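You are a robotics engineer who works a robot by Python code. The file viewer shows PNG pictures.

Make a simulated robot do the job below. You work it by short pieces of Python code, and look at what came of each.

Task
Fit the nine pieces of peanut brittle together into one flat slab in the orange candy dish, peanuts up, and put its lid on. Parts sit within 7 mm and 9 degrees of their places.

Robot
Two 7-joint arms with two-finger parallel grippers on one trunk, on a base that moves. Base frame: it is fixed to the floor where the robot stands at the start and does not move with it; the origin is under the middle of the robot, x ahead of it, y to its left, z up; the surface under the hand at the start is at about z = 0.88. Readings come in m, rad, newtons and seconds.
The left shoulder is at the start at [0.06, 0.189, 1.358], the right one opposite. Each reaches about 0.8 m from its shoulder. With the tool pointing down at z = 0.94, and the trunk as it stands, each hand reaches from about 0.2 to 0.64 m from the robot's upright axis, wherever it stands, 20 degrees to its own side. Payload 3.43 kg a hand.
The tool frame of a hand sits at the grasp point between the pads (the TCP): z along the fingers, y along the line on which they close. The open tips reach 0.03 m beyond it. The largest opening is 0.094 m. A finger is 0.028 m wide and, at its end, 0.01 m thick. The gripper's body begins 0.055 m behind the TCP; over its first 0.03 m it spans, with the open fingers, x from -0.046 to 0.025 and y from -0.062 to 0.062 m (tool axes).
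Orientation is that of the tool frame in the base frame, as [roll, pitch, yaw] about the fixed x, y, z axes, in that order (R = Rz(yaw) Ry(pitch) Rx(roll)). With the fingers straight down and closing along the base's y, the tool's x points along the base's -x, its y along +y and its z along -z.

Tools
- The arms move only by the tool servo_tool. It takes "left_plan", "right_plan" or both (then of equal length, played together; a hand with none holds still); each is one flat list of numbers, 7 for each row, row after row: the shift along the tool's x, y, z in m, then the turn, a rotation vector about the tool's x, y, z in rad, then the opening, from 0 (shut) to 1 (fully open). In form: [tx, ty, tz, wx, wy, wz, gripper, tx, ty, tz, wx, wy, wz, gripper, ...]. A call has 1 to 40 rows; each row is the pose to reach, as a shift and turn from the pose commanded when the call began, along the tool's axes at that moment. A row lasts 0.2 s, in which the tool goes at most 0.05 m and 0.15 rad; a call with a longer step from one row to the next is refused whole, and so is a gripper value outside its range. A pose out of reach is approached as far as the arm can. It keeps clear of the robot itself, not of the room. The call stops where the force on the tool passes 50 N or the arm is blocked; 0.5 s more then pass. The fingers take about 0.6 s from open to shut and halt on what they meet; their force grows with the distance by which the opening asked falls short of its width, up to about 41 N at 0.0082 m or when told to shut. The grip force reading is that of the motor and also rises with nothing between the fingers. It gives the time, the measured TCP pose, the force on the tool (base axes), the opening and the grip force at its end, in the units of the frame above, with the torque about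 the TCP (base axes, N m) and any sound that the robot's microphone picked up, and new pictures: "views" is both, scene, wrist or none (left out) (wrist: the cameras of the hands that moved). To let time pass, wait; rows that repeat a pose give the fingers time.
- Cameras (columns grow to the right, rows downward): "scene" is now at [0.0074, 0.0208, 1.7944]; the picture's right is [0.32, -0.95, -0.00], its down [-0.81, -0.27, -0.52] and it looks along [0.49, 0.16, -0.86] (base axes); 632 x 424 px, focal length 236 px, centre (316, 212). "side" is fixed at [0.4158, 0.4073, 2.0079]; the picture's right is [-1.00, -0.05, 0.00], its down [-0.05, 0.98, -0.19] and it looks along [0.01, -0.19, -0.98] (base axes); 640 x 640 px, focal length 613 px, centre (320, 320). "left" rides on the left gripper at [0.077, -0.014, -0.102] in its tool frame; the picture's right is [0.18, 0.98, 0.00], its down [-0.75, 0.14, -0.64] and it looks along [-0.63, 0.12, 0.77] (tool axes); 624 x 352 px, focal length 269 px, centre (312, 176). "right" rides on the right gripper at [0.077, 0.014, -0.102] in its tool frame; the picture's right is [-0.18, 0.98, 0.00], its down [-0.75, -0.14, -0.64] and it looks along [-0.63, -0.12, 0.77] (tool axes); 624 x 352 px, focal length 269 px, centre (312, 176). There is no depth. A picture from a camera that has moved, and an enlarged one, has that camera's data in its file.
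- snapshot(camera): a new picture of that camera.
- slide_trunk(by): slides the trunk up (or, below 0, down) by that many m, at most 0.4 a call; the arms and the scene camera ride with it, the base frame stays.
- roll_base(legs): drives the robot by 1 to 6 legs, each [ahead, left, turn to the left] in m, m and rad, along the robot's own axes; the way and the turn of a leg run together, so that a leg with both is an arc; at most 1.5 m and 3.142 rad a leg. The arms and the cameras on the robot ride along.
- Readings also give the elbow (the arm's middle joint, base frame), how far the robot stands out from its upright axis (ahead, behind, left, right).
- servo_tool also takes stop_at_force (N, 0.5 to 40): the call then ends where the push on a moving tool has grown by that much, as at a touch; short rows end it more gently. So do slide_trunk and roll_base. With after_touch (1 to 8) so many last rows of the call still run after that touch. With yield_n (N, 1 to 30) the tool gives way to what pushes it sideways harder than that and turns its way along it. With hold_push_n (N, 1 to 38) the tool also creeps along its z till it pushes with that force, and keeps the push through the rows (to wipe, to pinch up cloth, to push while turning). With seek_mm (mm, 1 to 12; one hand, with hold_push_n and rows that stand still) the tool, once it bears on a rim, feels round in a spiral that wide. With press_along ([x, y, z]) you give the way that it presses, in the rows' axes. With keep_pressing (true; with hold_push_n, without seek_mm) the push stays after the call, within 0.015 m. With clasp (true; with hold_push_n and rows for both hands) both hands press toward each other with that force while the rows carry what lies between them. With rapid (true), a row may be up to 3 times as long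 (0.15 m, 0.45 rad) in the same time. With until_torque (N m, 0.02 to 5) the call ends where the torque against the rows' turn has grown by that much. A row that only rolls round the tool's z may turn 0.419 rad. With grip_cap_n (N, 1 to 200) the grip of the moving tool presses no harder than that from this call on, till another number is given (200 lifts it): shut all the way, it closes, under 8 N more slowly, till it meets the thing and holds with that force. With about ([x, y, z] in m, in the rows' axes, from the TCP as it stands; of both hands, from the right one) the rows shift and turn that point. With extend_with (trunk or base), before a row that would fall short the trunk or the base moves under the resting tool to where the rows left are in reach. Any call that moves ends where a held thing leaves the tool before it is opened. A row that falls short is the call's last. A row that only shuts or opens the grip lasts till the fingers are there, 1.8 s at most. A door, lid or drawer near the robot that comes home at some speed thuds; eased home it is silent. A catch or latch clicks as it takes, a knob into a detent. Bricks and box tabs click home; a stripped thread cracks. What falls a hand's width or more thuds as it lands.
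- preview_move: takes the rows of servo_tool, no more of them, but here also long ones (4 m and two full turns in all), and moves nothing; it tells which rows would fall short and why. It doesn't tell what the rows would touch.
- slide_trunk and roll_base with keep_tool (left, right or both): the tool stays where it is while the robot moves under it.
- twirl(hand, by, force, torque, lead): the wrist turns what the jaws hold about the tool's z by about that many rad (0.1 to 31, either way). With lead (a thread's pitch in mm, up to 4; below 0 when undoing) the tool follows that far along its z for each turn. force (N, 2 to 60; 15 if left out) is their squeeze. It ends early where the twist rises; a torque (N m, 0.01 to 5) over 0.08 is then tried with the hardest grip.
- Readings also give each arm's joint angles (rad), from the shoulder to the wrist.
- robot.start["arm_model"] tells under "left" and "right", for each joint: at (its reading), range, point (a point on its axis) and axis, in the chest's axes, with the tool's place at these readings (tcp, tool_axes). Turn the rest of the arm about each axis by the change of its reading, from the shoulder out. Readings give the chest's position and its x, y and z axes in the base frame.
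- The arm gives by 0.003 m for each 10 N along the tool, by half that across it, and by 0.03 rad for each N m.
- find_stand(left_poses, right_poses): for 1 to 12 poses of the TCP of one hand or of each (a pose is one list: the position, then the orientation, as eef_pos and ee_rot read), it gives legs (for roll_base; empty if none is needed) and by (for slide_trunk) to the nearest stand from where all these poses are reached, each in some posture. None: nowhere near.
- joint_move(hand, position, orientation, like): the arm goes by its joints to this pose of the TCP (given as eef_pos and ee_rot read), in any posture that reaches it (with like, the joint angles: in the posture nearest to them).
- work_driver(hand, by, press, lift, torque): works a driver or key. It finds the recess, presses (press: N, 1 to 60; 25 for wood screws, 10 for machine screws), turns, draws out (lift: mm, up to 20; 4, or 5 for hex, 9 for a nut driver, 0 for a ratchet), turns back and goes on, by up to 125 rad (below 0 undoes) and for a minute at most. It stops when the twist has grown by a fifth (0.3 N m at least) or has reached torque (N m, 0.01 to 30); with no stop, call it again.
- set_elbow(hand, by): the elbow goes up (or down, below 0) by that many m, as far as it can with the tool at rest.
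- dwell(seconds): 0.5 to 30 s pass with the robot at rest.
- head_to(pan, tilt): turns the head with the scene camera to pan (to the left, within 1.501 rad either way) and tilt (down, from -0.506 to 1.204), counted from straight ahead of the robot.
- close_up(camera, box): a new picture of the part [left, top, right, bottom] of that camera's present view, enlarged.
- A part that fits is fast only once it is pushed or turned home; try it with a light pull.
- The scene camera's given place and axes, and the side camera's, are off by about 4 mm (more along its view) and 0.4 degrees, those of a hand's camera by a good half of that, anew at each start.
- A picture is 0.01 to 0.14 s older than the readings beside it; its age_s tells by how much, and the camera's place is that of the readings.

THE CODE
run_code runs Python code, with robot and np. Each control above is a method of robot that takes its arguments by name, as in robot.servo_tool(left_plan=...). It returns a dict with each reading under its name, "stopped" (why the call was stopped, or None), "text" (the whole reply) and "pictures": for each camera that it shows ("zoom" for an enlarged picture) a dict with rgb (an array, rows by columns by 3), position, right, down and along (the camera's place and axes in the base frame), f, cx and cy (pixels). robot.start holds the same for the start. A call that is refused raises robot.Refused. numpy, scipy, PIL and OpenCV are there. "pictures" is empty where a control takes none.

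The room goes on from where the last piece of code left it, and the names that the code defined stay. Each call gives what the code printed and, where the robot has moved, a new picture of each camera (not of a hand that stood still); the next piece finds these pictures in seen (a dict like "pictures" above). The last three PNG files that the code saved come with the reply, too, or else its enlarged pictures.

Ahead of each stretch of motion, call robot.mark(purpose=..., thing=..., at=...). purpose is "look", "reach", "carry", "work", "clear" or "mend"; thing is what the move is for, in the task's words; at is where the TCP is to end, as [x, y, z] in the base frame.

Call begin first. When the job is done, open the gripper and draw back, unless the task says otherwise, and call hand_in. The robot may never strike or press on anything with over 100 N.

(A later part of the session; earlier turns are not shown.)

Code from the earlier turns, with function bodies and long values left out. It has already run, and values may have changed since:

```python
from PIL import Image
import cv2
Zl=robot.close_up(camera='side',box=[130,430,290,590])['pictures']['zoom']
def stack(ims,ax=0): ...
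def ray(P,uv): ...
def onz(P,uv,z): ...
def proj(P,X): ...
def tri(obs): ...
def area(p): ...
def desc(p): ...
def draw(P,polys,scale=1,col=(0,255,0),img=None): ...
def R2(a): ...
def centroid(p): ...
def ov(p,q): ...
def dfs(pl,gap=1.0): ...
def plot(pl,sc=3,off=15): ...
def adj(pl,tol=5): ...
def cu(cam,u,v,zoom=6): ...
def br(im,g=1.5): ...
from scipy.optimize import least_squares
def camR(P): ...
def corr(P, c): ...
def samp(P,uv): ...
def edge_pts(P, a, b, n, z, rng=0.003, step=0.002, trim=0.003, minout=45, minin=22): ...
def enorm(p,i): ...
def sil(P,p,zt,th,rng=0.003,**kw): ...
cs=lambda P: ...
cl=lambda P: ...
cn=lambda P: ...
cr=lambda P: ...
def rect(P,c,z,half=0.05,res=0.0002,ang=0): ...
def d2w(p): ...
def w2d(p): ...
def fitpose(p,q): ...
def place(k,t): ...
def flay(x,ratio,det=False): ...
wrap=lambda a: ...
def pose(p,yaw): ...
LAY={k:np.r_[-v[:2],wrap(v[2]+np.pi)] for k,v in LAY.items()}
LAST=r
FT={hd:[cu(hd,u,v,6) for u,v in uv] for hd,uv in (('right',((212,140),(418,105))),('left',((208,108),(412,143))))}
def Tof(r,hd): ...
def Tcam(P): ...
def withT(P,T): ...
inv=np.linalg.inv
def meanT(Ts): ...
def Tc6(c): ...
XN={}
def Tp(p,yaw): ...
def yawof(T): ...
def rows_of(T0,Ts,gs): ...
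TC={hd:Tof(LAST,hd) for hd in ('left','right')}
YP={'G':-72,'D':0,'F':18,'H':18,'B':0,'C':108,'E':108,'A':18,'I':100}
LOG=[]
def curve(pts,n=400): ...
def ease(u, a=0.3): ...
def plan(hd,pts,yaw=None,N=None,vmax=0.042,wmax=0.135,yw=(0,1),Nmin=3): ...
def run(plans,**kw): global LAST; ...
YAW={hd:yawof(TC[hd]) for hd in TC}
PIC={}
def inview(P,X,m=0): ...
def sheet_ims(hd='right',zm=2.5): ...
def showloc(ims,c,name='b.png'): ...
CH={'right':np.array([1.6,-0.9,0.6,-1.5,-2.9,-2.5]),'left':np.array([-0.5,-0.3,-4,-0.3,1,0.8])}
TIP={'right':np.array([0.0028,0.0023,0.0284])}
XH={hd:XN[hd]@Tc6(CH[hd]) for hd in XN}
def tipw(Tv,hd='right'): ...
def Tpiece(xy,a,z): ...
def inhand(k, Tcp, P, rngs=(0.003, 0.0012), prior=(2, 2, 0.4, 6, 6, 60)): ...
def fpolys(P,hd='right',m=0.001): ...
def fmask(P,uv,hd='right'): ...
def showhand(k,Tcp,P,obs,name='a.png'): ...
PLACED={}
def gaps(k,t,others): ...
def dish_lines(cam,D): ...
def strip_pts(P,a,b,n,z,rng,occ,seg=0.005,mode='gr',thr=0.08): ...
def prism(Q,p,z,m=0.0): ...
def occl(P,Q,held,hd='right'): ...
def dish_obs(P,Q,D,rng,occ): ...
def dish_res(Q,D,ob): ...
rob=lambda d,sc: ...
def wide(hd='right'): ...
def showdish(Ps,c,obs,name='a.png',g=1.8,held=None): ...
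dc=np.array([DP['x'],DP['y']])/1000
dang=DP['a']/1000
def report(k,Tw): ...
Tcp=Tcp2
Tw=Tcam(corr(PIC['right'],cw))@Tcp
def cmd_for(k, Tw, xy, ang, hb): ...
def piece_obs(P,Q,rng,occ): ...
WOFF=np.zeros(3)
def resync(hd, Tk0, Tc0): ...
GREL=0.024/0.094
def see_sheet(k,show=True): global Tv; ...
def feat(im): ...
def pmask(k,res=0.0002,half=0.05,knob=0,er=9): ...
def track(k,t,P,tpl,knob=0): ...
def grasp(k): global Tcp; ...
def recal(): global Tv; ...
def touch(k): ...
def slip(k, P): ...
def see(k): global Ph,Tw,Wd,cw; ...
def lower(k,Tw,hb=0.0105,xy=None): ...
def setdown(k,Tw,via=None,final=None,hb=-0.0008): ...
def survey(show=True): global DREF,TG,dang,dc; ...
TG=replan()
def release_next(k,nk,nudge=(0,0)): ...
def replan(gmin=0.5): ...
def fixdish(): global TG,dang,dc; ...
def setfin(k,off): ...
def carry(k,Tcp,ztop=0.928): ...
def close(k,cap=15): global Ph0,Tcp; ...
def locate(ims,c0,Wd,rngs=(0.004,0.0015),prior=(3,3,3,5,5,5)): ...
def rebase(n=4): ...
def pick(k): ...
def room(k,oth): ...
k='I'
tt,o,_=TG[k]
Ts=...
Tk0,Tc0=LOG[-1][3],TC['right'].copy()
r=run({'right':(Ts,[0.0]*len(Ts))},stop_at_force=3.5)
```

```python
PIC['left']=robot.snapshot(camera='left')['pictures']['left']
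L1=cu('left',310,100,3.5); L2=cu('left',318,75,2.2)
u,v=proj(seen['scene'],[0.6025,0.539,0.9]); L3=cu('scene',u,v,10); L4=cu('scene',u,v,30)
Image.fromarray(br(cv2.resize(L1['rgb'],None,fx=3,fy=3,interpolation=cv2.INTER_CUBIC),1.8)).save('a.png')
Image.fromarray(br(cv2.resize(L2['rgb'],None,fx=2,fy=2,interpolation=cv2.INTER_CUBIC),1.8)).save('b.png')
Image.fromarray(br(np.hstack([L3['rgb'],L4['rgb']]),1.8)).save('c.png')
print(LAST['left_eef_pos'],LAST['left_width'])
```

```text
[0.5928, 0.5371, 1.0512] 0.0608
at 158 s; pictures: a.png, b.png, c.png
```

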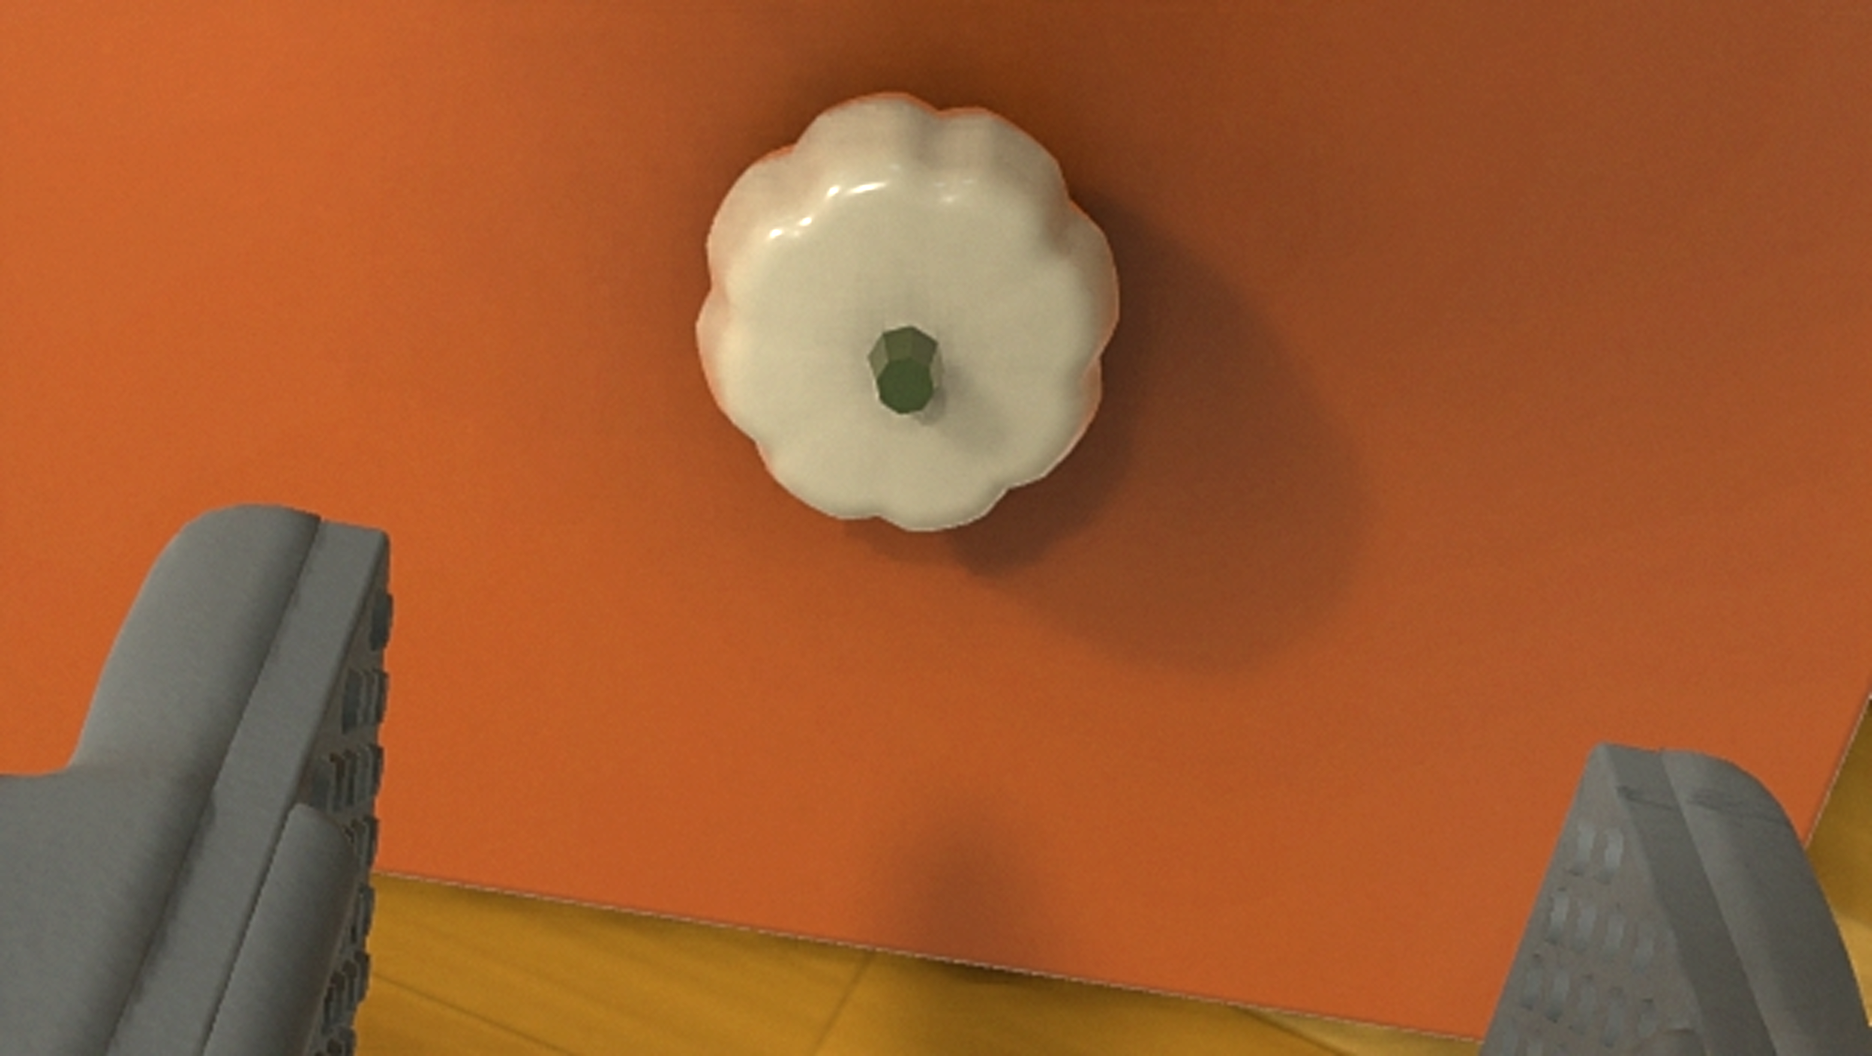

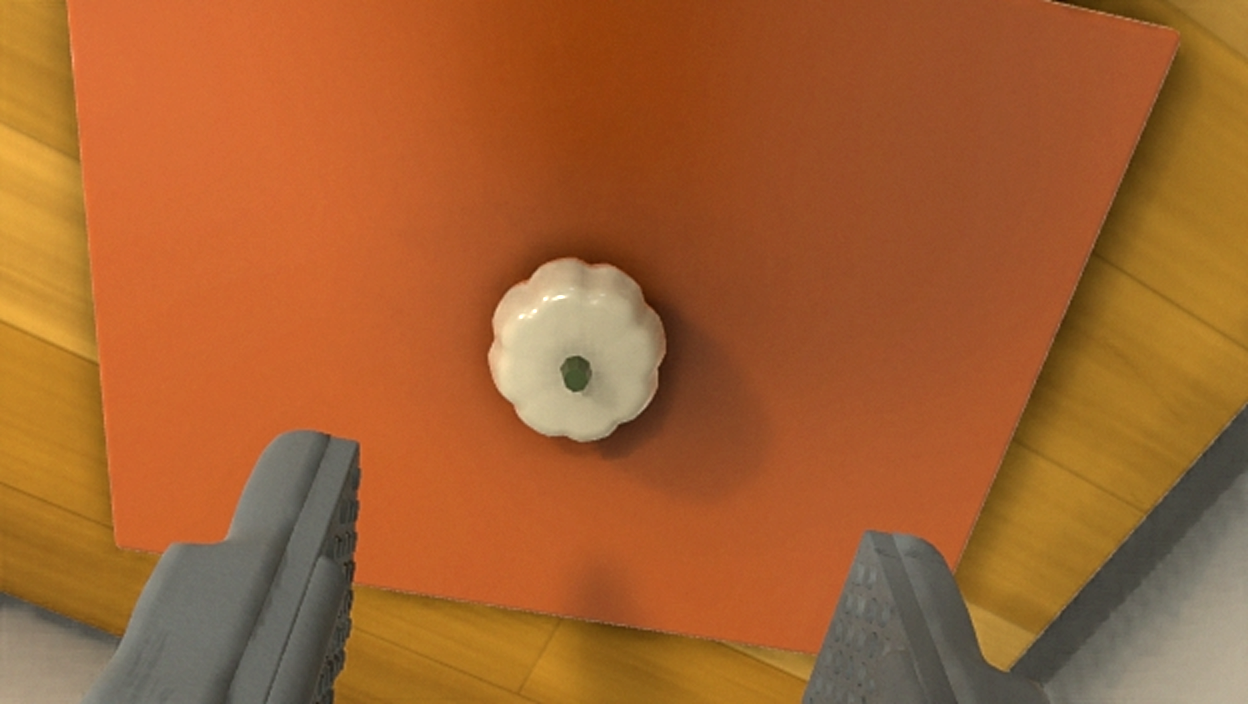

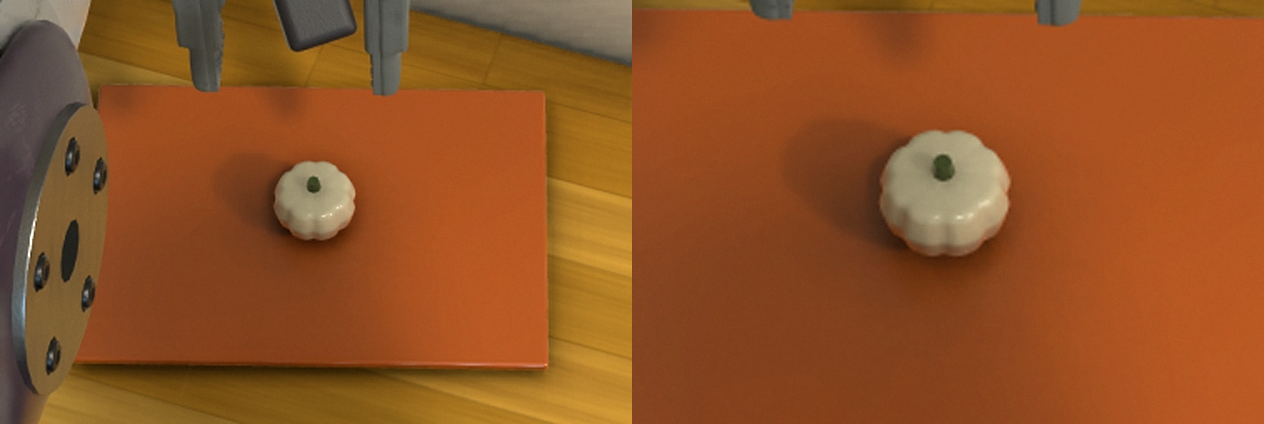

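```python
hd='left'; X=XH[hd]
ds=[ray(withT(FT[hd][0],X),(417,95)),ray(withT(FT[hd][1],X),(249,70)),ray(withT(L1,X),(389/3,532/3)),ray(withT(L1,X),(1596/3,742/3))]
def f(x):
    r=[(x[3]-1.75)/2]
    for d,sg,w in zip(ds,(-1,1,-1,1),(94,94,60.8,60.8)):
        p=np.array([x[0],x[1]+sg*(w+x[3])/2,x[2]])-X[:3,3]*1000; r+=list(np.cross(p,d/np.linalg.norm(d)))
    return r
s=least_squares(f,[14,0,30,3]); print(s.x,np.abs(s.fun).max())
tip=np.array([s.x[0]-13.6,s.x[1],s.x[2]])/1000
# shift the camera so that the tips are at their nominal place
CH['left'][:3]+=XN['left'][:3,:3].T@(np.array([0,0,0.03])-tip)*1000; XH['left']=XN['left']@Tc6(CH['left']); TIP['left']=np.array([0,0,0.03]); print(CH['left'])
def lid_lines(hx,hy,cam):
    o={}
    for j,(n,h,l) in enumerate((((1,0),hx,hy),((0,1),hy,hx),((-1,0),hx,hy),((0,-1),hy,hx))):
        n=np.array(n,float); e=np.array([-n[1],n[0]]); o[j]=(n*h-e*(l-0.004),n*h+e*(l-0.004),n,cam[:2]@n<h)
    return o
c0=CH['left'].copy(); c0[:3]+=camR(L2).T@WOFF*1000
x=np.r_[602.5,538.6,891,515,75.2,105,c0]; xp=x.copy()
def cams(x):
    Ti=inv(Tpiece(x[:2]/1000,x[3]/1000,x[2]/1000))
    return [withT(P,Ti@Tcam(P)) for P in (cs(Zl),cn(L3),corr(L2,x[6:]))]
for rng in (0.005,0.002,0.0012):
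    ob=[[(j,strip_pts(Q,a,b,n,0,rng,fpolys(L2,'left') if i==2 else [])) for j,(a,b,n,ok) in lid_lines(x[4]/1000,x[5]/1000,Q['position']).items() if ok] for i,Q in enumerate(cams(x))]
    def f(x,det=False):
        r=[];D=[]
        for i,(Q,o) in enumerate(zip(cams(x),ob)):
            Ls_=lid_lines(x[4]/1000,x[5]/1000,Q['position'])
            for j,uv in o:
                if len(uv):
                    d=(onz(Q,uv,0)[:,:2]-Ls_[j][0])@Ls_[j][2]*1000; D.append((i,j,len(d),round(float(np.median(d)),2))); r.append(rob(d,0.5 if rng<0.003 else 3)/(0.2,0.6,0.15)[i]*np.sqrt(2/max(len(d),5)))
        Q=cams(x)
        r.append((onz(Q[0],[(371,23),(580,462),(263,629),(66,180)],0)[:,:2]*1000-np.array([(-1,-1),(-1,1),(1,1),(1,-1)])*x[4:6]).ravel()/0.7)
        r.append((onz(Q[2],[(1055/2,1),(1181/2,14.5)],0)[:,0]*1000+x[4])/0.3)
        return D if det else np.concatenate(r+[(x[6:]-c0)/[2,2,2,2,2,2]])
    s=least_squares(f,x); x=s.x
print(x,x[6:]-c0,np.sqrt(np.diag(inv(s.jac.T@s.jac))),f(x,True))
LID=x[:6].copy(); cL=x[6:].copy()
print('stem top',tri([(cs(Zl),(308,328)),(cn(L4),(311,161)),(corr(L1,cL),(906/3,387/3))]))
print('knob mid',tri([(cs(Zl),(313,324)),(cn(L4),(313,193)),(corr(L1,cL),(908/3,312/3))]))
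a,b=onz(corr(L1,cL),[(697/3,300/3),(1119/3,320/3)],0.907); print('knob dia',np.linalg.norm(a-b))
TvL=Tcam(corr(L2,cL))@inv(XH['left']); print(tipw(TvL,'left'),yawof(TvL),TC['left'][:3,3])
```

```text
[15.3332 -0.5199 27.907   1.7708] 0.09348492093673144
[-0.3081 -0.2623 -1.2401 -0.3     1.      0.8   ]
[603.2197 539.2389 890.366  517.7236  75.416  104.8158   0.9497  -2.2884  -4.7116  -0.0111  -0.0946   1.6061] [-0.6221 -1.4121  0.8358  0.2889 -1.0946  0.8061] [0.2786 0.1861 0.9792 1.4693 0.1627 0.141  0.6061 0.6556 0.7885 1.7992 1.7879 1.6557] [(0, 0, 9, 0.09), (0, 1, 4, 0.04), (0, 3, 28, 0.03), (1, 0, 35, -0.15), (1, 1, 1, -0.92), (1, 3, 26, -0.74), (2, 0, 22, 0.0), (2, 1, 20, -0.01), (2, 3, 22, 0.04)]
stem top (array([0.6019, 0.5388, 0.9256]), array([0.4038, 0.6455, 0.6705]))
knob mid (array([0.6024, 0.5391, 0.9085]), array([0.3757, 0.7447, 0.3702]))
knob dia 0.03730474470324486
[0.5906 0.5345 1.0234] 0.5108534069046318 [0.595 0.536 1.05 ]
at 158 s; pictures: none, as the robot has not moved
```

```python
release_next('I',None); PLACED['I']=LAY['I']+[0.3,2.0,0]
dl=np.r_[0.6028,0.5392,0.8965]-tipw(TvL,'left'); tl=TC['left'][:3,3]+dl; yl=YAW['left']+LID[3]/1000-yawof(TvL)
p0=TC['right'][:3,3]
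Tr_=plan('right',[[*p0[:2],0.98],[p0[0]+0.005,p0[1]-0.03,1.02],[0.45,-0.04,1.06]],np.radians(120),yw=(0.25,1)); N=len(Tr_)
Tl_=plan('left',[[*tl[:2],1.02],[*tl[:2],0.98],tl],yl,N=N)
pv=robot.preview_move(right_plan=rows_of(TC['right'],Tr_,[GREL]*N),left_plan=rows_of(TC['left'],Tl_,[0.65]*N))['text']; print(pv)
if pv.startswith('every'):
    robot.mark(purpose='reach',thing='knob of the candy dish lid',at=[float(v) for v in tl])
    r=run({'right':(Tr_,[GREL]*3+list(np.linspace(GREL,1,N-3))),'left':(Tl_,[0.65]*N)})
    survey(); fixdish()
    for k in PLACED: print(k,((PLACED[k]-LAY[k])*[1,1,57.3]).round(1))
    u,v=proj(robot.snapshot(camera='scene')['pictures']['scene'],np.r_[dc,0.9]); Sf=cu('scene',u,v,9); Image.fromarray(br(cv2.resize(Sf['rgb'],None,fx=2,fy=2,interpolation=cv2.INTER_CUBIC),1.8)).save('a.png')
```

```text
right 1 rows; stopped: None | pos [0.3929, 0.2441, 0.924] read-cmd [-1.6 -1.   1.4 -2.  -2.3  3.6] cam-cmd [-0.7 -0.3  1.4  1.6 -2.8  3.2] F [0.6, -0.6, 1.5] w 0.0239 0.0 chest z 1.3574
["right joints allow a turn about the tool's z of: [6.283, -4.189]"]
every row is in reach
right 12 rows; stopped: None | pos [0.4507, -0.0412, 1.0608] read-cmd [ 0.7 -1.2  0.8  5.8 -2.   4.2] cam-cmd [ 2.4 -0.3  0.7  5.1 -1.5  4.4] F [-0.6, 0.0, -0.7] w 0.0938 0.0 chest z 1.3581
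left 12 rows; stopped: None | pos [0.6053, 0.5412, 0.9253] read-cmd [-1.9  0.5  2.2 -2.   4.6 -0.3] cam-cmd [-1.3 -0.9  2.4 -1.5  4.3  0.6] F [0.2, -0.2, 0.1] w 0.0608 0.1 chest z 1.3581
["left joints allow a turn about the tool's z of: [3.142, -2.793]", "right joints allow a turn about the tool's z of: [6.283, -3.491]"]
dish moved since start [0.02 0.08] 0.0
  G change [-0.04 -0.06 -0.03] off even layout [0.55 0.72 0.13]
  D change [-0.05 -0.07 -0.  ] off even layout [ 1.27  0.7  -0.03]
  F change [ 0.03 -0.17 -0.01] off even layout [-0.4   0.78 -0.18]
  H change [-0.07 -0.06 -0.04] off even layout [0.88 1.81 0.11]
  B change [-0.05 -0.08 -0.01] off even layout [ 0.41  1.97 -0.23]
  A change [-0.04 -0.09  0.03] off even layout [0.89 3.17 0.1 ]
  E change [-0.08 -0.18 -0.01] off even layout [ 0.85  0.16 -0.14]
  C change [-0.04 -0.08 -0.06] off even layout [-0.67 -0.92  0.16]
 texture [-0.7  -0.42  0.11]
  I change [-0.7  -0.42  0.11] off even layout [-0.4   1.58  0.11]
  gaps I {'A': [2.9, 2.9], 'B': [1.1, 1.4], 'C': [2.9, 3.0], 'E': [3.1, 3.4], 'H': [2.0, 2.0]}
G [0.6 0.8 0.1]
D [ 1.3  0.8 -0. ]
F [-0.4  0.8 -0.2]
H [0.9 1.9 0.1]
B [ 0.5  2.  -0.2]
A [0.9 3.2 0.1]
E [ 0.9  0.2 -0.1]
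C [-0.6 -0.9  0.2]
I [-0.4  1.7  0.1]
at 162 s; pictures: scene, right, left, side, c.png, a.png
```

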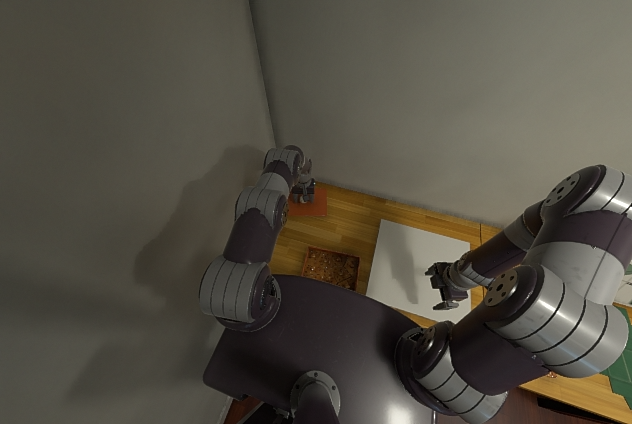

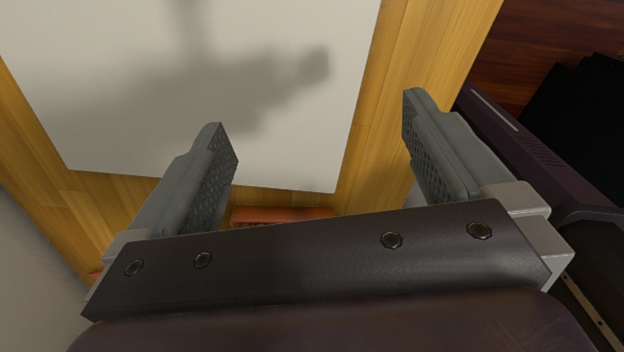

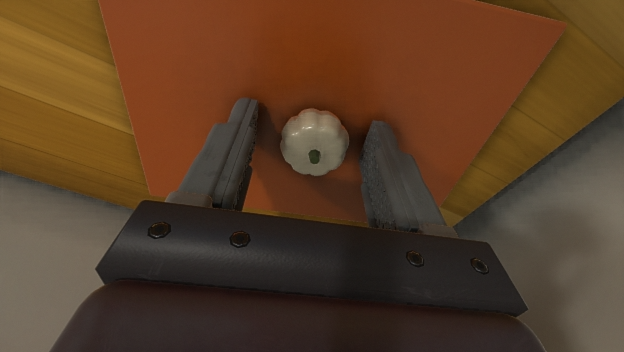

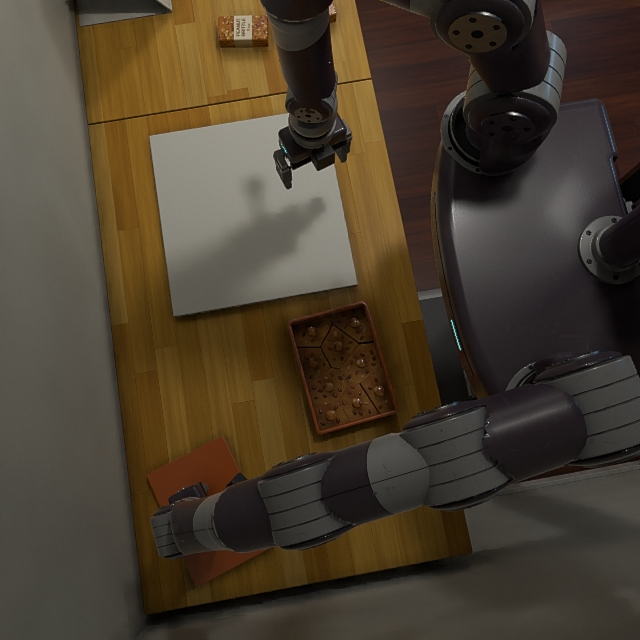

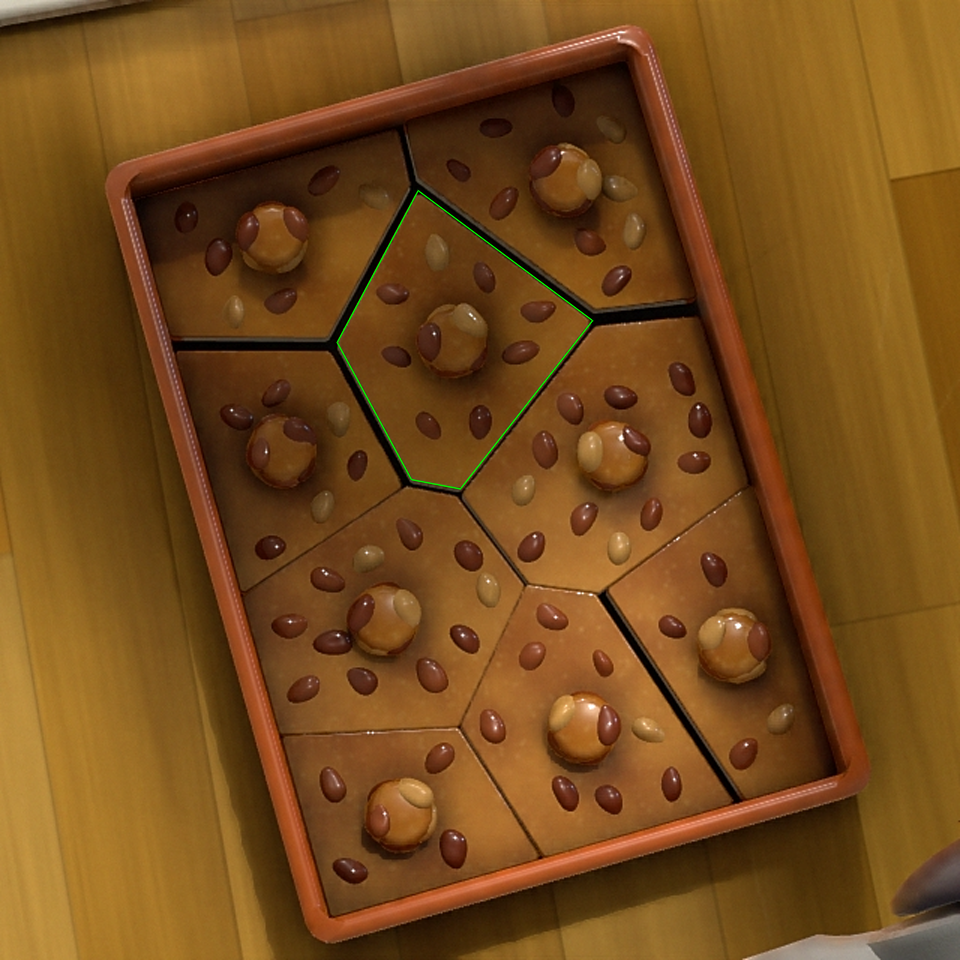

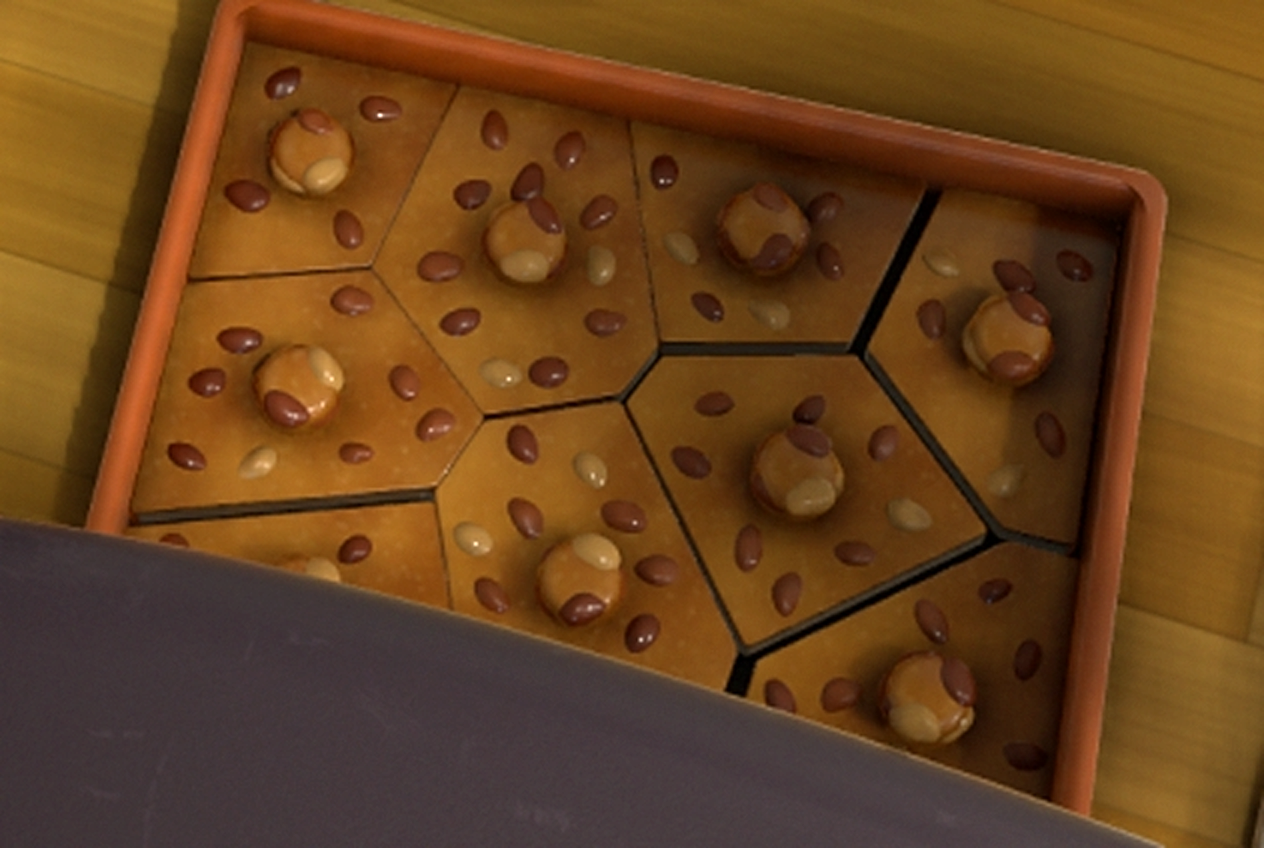

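```python
def lid_in_cam(Tcl,prior=(3,3,3,2,2,30),name='b.png'):
    Ps=[cu('left',u,v,1.6) for u,v in ((195,110),(429,110))]; x=np.zeros(6); hx,hy=LID[4]/1000,LID[5]/1000
    for rng in (0.005,0.002,0.0012):
        Qs=[withT(P,inv(Tcl@Tc6(x))) for P in Ps]
        ob=[[(j,strip_pts(Q,a,b,n,0,rng,fpolys(P,'left'))) for j,(a,b,n,ok) in lid_lines(hx,hy,Q['position']).items()] for P,Q in zip(Ps,Qs)]
        def f(x,det=False):
            r=[];D=[]
            for P,o in zip(Ps,ob):
                Q=withT(P,inv(Tcl@Tc6(x))); Ls_=lid_lines(hx,hy,Q['position'])
                for j,uv in o:
                    if len(uv): d=(onz(Q,uv,0)[:,:2]-Ls_[j][0])@Ls_[j][2]*1000; D.append((j,len(d),round(float(np.median(d)),2))); r.append(rob(d,0.4 if rng<0.003 else 3)/0.15*np.sqrt(2/max(len(d),5)))
            return D if det else np.concatenate(r+[x/np.array(prior)])
        x=least_squares(f,x).x
    print('lid fit',x.round(2),f(x,True)); T=Tcl@Tc6(x)
    c=np.array([(-hx,-hy,0),(hx,-hy,0),(hx,hy,0),(-hx,hy,0)])
    Image.fromarray(np.hstack([draw(dict(P,rgb=br(P['rgb'],1.6)),[proj(withT(P,inv(T)),c)]) for P in Ps])).save(name)
    print('lid top in tool',((XH['left']@T)[:3,3]*1000).round(1)); return T
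c0=CH['left'].copy(); c0[:3]+=camR(PIC['left']).T@WOFF*1000
Tcl=lid_in_cam(inv(Tcam(corr(PIC['left'],c0)))@Tpiece(LID[:2]/1000,LID[3]/1000,LID[2]/1000))
e=(XH['left']@Tcl)[:3,3]*1000
if np.hypot(*e[:2])<4 and 31<e[2]<41:
    T=TC['left'].copy(); T[:3,3]+=T[:3,:3]@np.array([e[0],e[1],e[2]-34])/1000
    r=run({'left':([T,T.copy()],[0.52,0.0])},grip_cap_n=32)
    Tcl=lid_in_cam(inv(Tcam(corr(PIC['left'],c0)))@Tpiece(LID[:2]/1000,LID[3]/1000,LID[2]/1000))
```

```text
lid fit [0.35 1.89 0.85 0.07 0.72 3.75] [(3, 20, 0.02), (1, 21, 0.0), (2, 6, 0.0)]
lid top in tool [-1.4  1.4 37.2]
left 2 rows; stopped: None | pos [0.6057, 0.5426, 0.923] read-cmd [-2.1  0.   3.1 -1.   2.9 -0.3] cam-cmd [-1.5 -1.4  2.1 -0.3  3.  -1.1] F [-0.4, 0.4, -0.2] w 0.0371 30.8 chest z 1.3581
["left joints allow a turn about the tool's z of: [3.142, -2.793]"]
lid fit [0.15 1.32 0.91 0.05 0.8  2.08] [(3, 20, 0.02), (1, 25, 0.01), (2, 5, -0.0)]
lid top in tool [-0.2 -0.2 33.6]
at 163 s; pictures: scene, left, side, b.png
```

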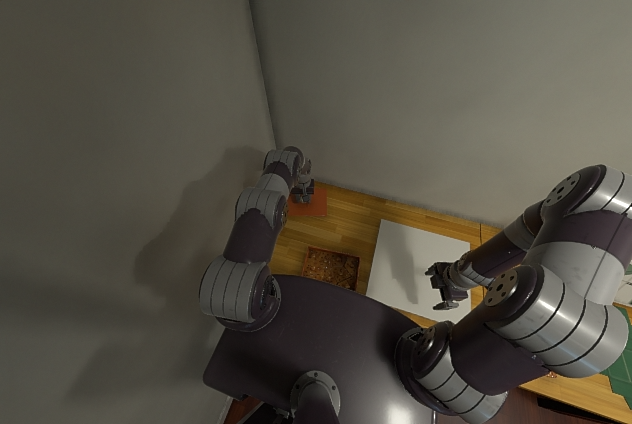

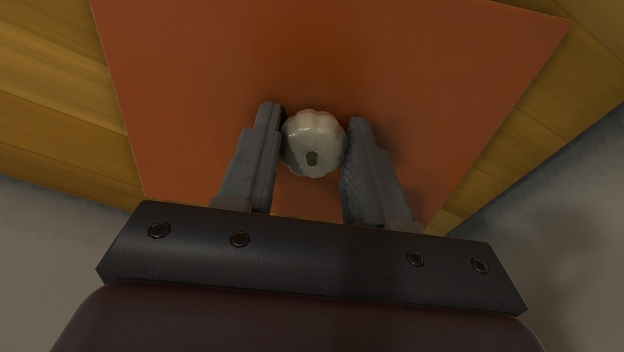

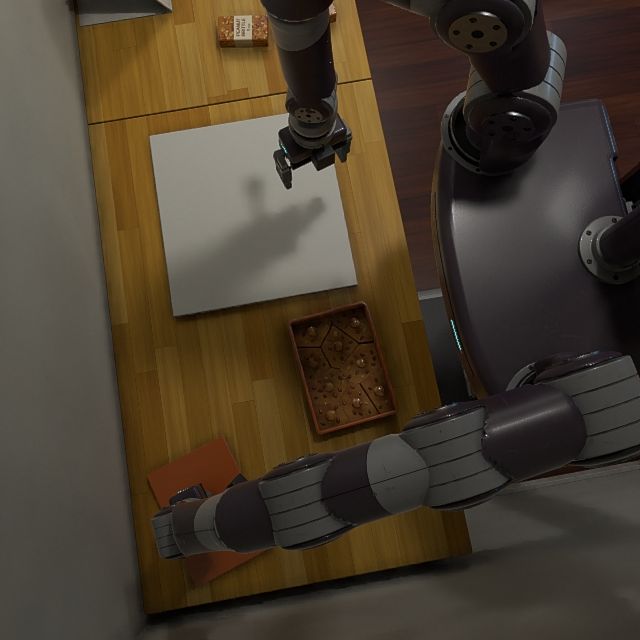

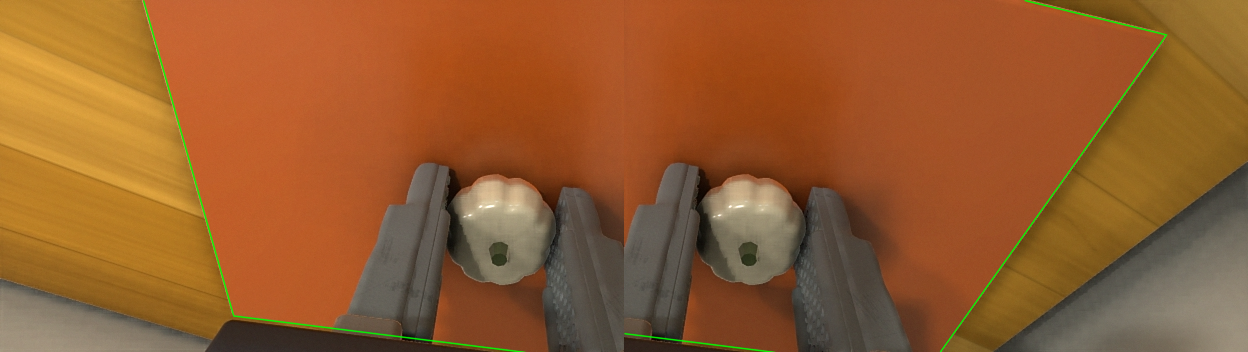

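```python
p0=TC['left'][:3,3]; tgt=p0+np.r_[dc-LID[:2]/1000,0.932-LID[2]/1000]; yl=YAW['left']+dang-LID[3]/1000
u=(tgt-p0)[:2]; u/=np.linalg.norm(u)
Ts=plan('left',[[*p0[:2],0.962],[*(p0[:2]+0.03*u),0.985],[*(tgt[:2]-0.04*u),0.987],[*tgt[:2],0.985],tgt+[0,0,0.01]],yl,yw=(0.2,0.9),vmax=0.03)
Ts+=[Tp(tgt+[0,0,h],yl) for h in (0.0045,0)]
pv=robot.preview_move(left_plan=rows_of(TC['left'],Ts,[0]*len(Ts)))['text']; print(pv)
if pv.startswith('every'):
    robot.mark(purpose='carry',thing='lid onto the orange candy dish',at=[float(tgt[0]),float(tgt[1]),float(tgt[2]-0.012)])
    r=run({'left':(Ts,[0.0]*len(Ts))})
    Pz=cs(robot.close_up(camera='side',box=[267,292,417,442])['pictures']['zoom'])
    u,v=proj(robot.snapshot(camera='scene')['pictures']['scene'],np.r_[dc,0.92]); Sf=cu('scene',u,v,8)
    hx,hy=LID[4]/1000,LID[5]/1000; cc=np.c_[d2w(np.array([(-hx,-hy),(hx,-hy),(hx,hy),(-hx,hy)])),np.full(4,0.932)]
    Image.fromarray(draw(dict(Pz,rgb=br(Pz['rgb'],2)),[proj(Pz,cc)],2)).save('c.png')
    Image.fromarray(br(cv2.resize(Sf['rgb'],None,fx=2,fy=2,interpolation=cv2.INTER_CUBIC),1.8)).save('a.png')
    Tcl2=lid_in_cam(Tcl,prior=(1,1,1,20,20,20))
```

```text
every row is in reach
left 20 rows; stopped: None | pos [0.3839, 0.2832, 0.9638] read-cmd [-2.2  0.9  2.3  3.1  2.1  1.3] cam-cmd [-3.3  0.4  2.3 -0.   2.2  2.5] F [-1.3, -0.6, -5.1] w 0.0371 30.6 chest z 1.3627
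["left joints allow a turn about the tool's z of: [3.491, -2.269]"]
lid fit [ 0.03  0.03 -0.07  0.98  1.15 -0.3 ] [(3, 20, -0.01), (1, 25, 0.01), (2, 5, -0.0)]
lid top in tool [-0.2 -0.2 33.7]
at 168 s; pictures: scene, left, side, c.png, a.png, b.png
```

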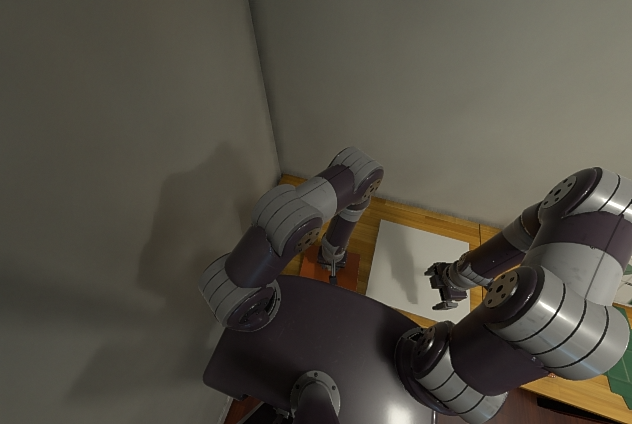

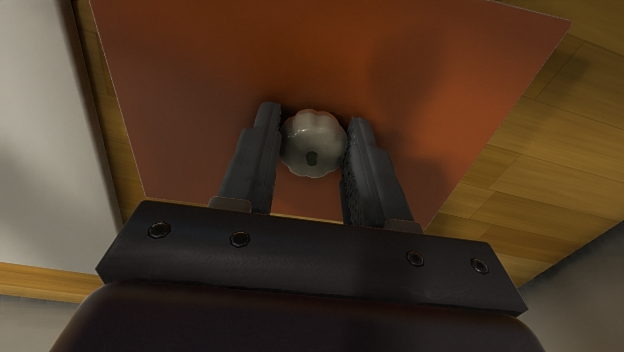

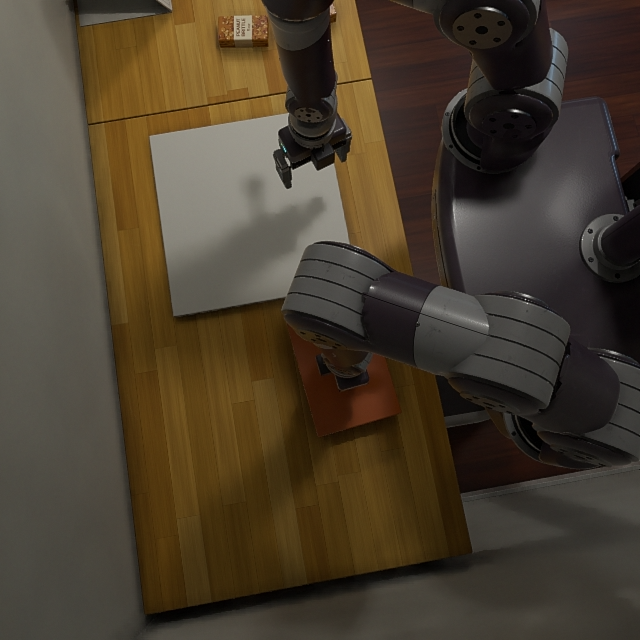

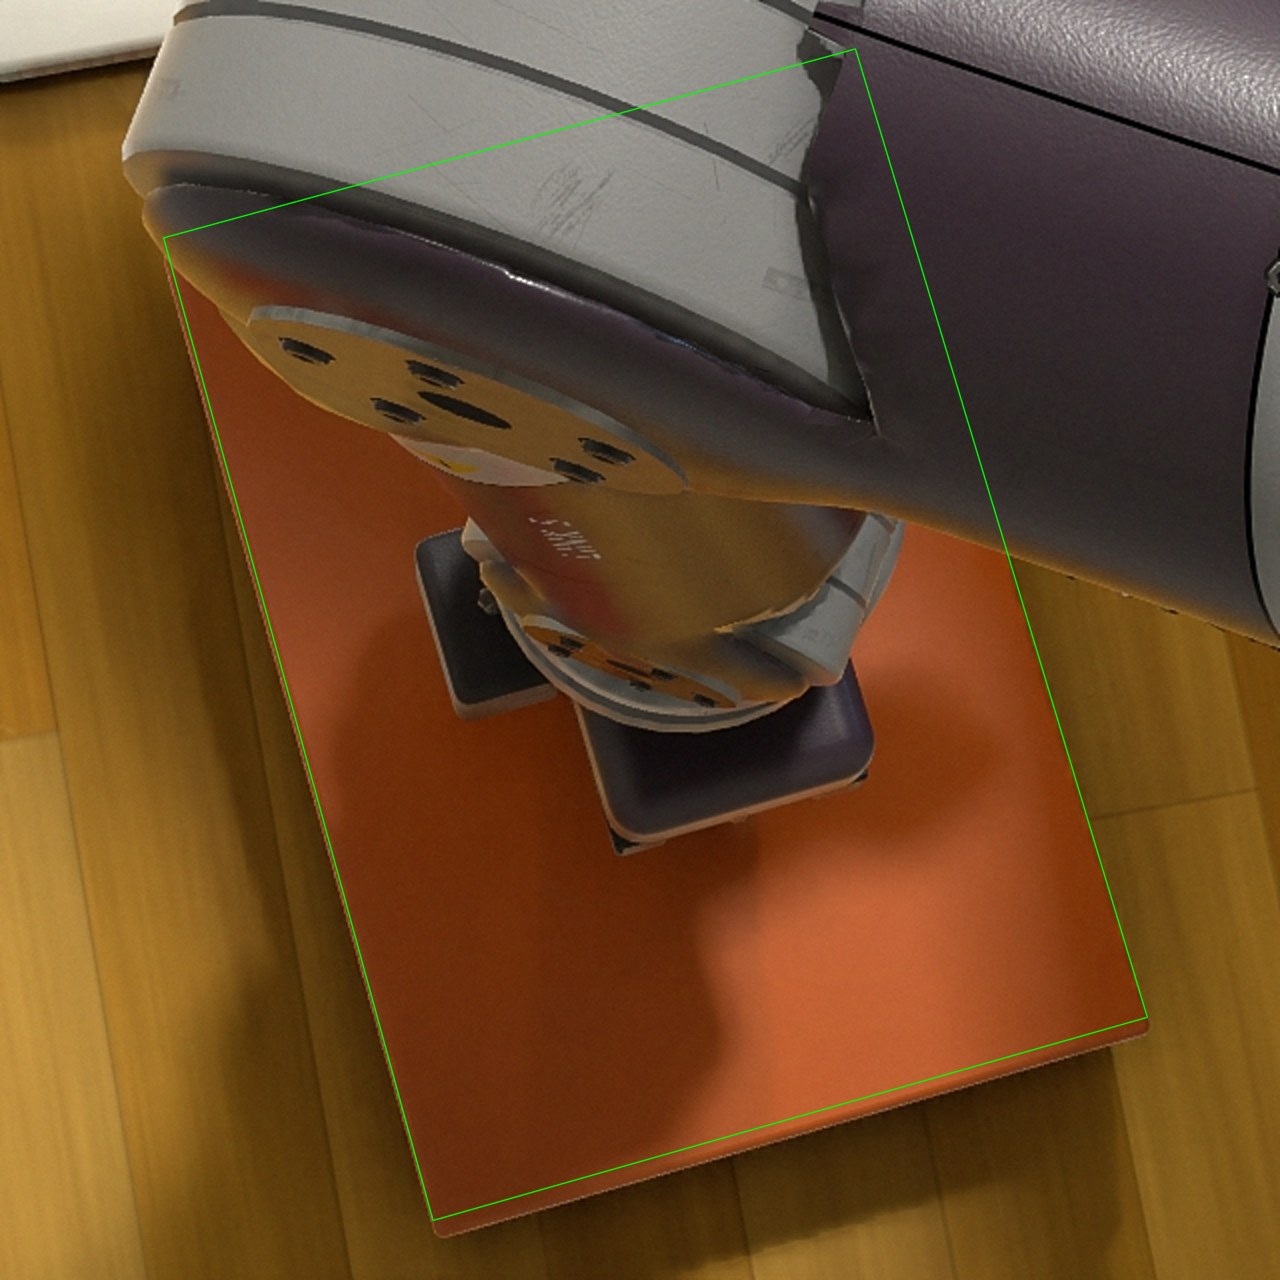

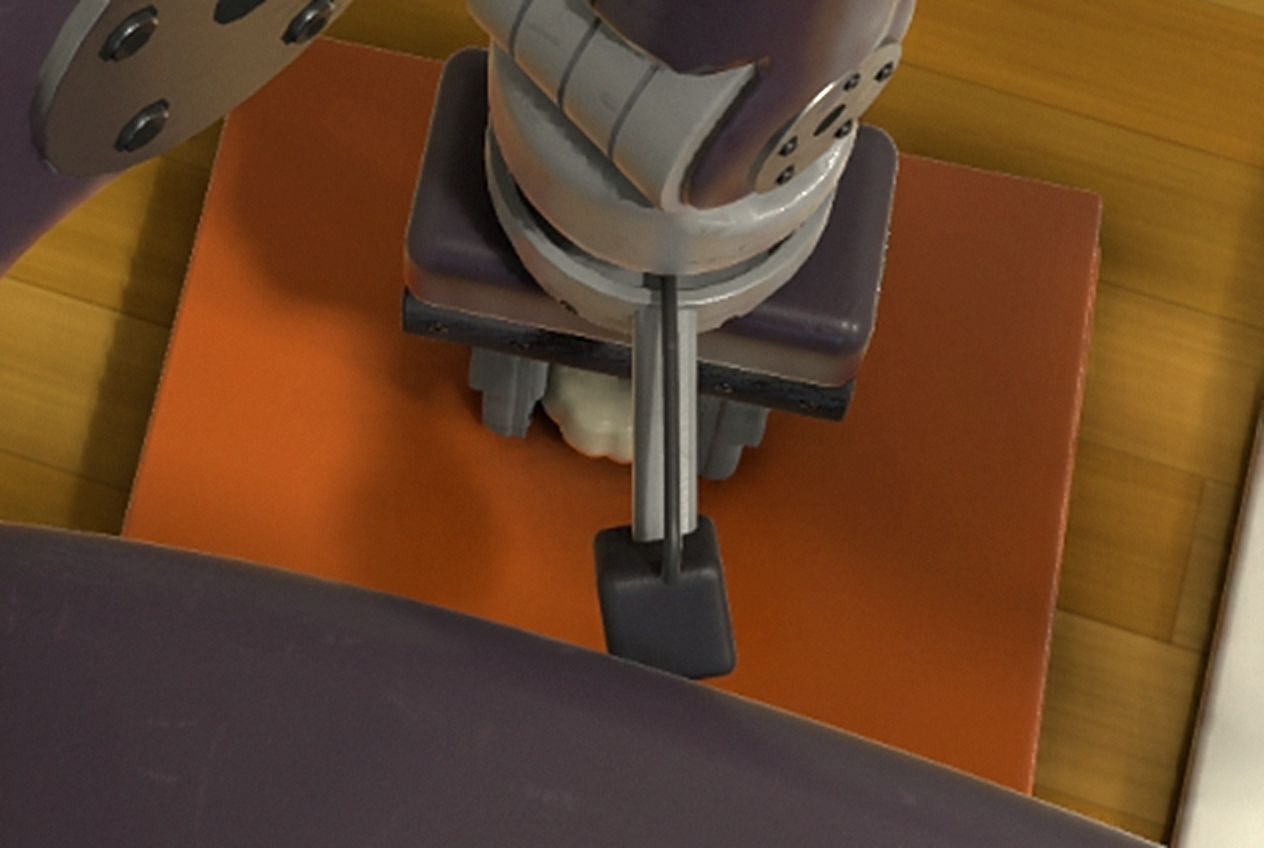

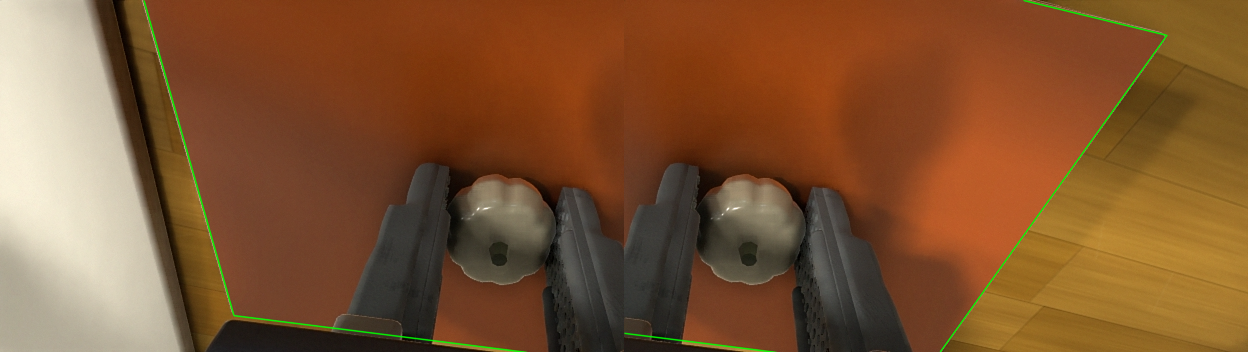

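```python
def lid_side(z):
    Pz=cs(robot.close_up(camera='side',box=[267,292,417,442])['pictures']['zoom']); x=np.zeros(3); hx,hy=0.0755,0.1052
    for rng in (0.005,0.002,0.001):
        mk=lambda x:withT(Pz,inv(Tpiece(d2w(x[:2]/1000),dang+x[2]/57.3,z))@Tcam(Pz)); Q=mk(x); Ls_=lid_lines(hx,hy,Q['position'])
        ob=[(j,strip_pts(Q,a,b,n,0,rng,[])) for j,(a,b,n,ok) in Ls_.items() if j!=3]
        f=lambda x:np.concatenate([rob((onz(mk(x),uv,0)[:,:2]-Ls_[j][0])@Ls_[j][2]*1000,0.5 if rng<0.003 else 2) for j,uv in ob if len(uv)]+[x*0.01])
        x=least_squares(f,x).x
    cc=np.c_[d2w(np.array([(-hx,-hy),(hx,-hy),(hx,hy),(-hx,hy)])),np.full(4,z)]
    Image.fromarray(draw(dict(Pz,rgb=br(Pz['rgb'],2)),[proj(Pz,cc)],1.5)).save('c.png')
    print('lid off the dish (mm, mm, deg)',x.round(2),[len(uv) for j,uv in ob]); return x
x=lid_side(0.932)
if abs(x[0]-0.6)<1.2 and abs(x[1]-3.3)<1.2:
    p0=TC['left'][:3,3].copy(); d=-R2(dang)@x[:2]/1000; y0=YAW['left']
    Ts=[Tp([*(p0[:2]+d*a),p0[2]-h],y0-a*x[2]/57.3) for a,h in ((0.6,0.002),(1,0.005),(1,0.008),(1,0.010),(1,0.0115),(1,0.013),(1,0.0145),(1,0.016),(1,0.0175),(1,0.019),(1,0.0205))]
    Tk0,Tc0=LOG[-1][3],TC['left'].copy()
    r=run({'left':(Ts,[0.0]*len(Ts))},stop_at_force=10)
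    if r['stopped']: resync('left',Tk0,Tc0)
    print(r['left_moment'],'lid top z',0.932+TC['left'][2,3]-p0[2]); x=lid_side(0.9195)
```

```text
lid off the dish (mm, mm, deg) [0.26 2.63 0.18] [39, 22, 20]
left 11 rows; stopped: stopped in row 11 (left hand): the force on the tool changed by as much as was asked; the commanded pose now lies on the row's line, as far along as the tool got | pos [0.3851, 0.2801, 0.9495] read-cmd [-1.6  0.4  8.5  1.5  6.8 -1.5] cam-cmd [-2.4  1.2  9.1  3.4  4.1 -4.7] F [0.6, 0.1, -4.4] w 0.0371 31.2 chest z 1.3626
["left joints allow a turn about the tool's z of: [3.665, -2.269]", "stopped in row 11 (left hand): the force on the tool changed by as much as was asked; the commanded pose now lies on the row's line, as far along as the tool got"]
[-0.01, -0.01, 0.0] lid top z 0.9182964912249216
lid off the dish (mm, mm, deg) [ 0.57 -0.36 -0.29] [35, 21, 20]
at 171 s; pictures: scene, left, side, c.png
```

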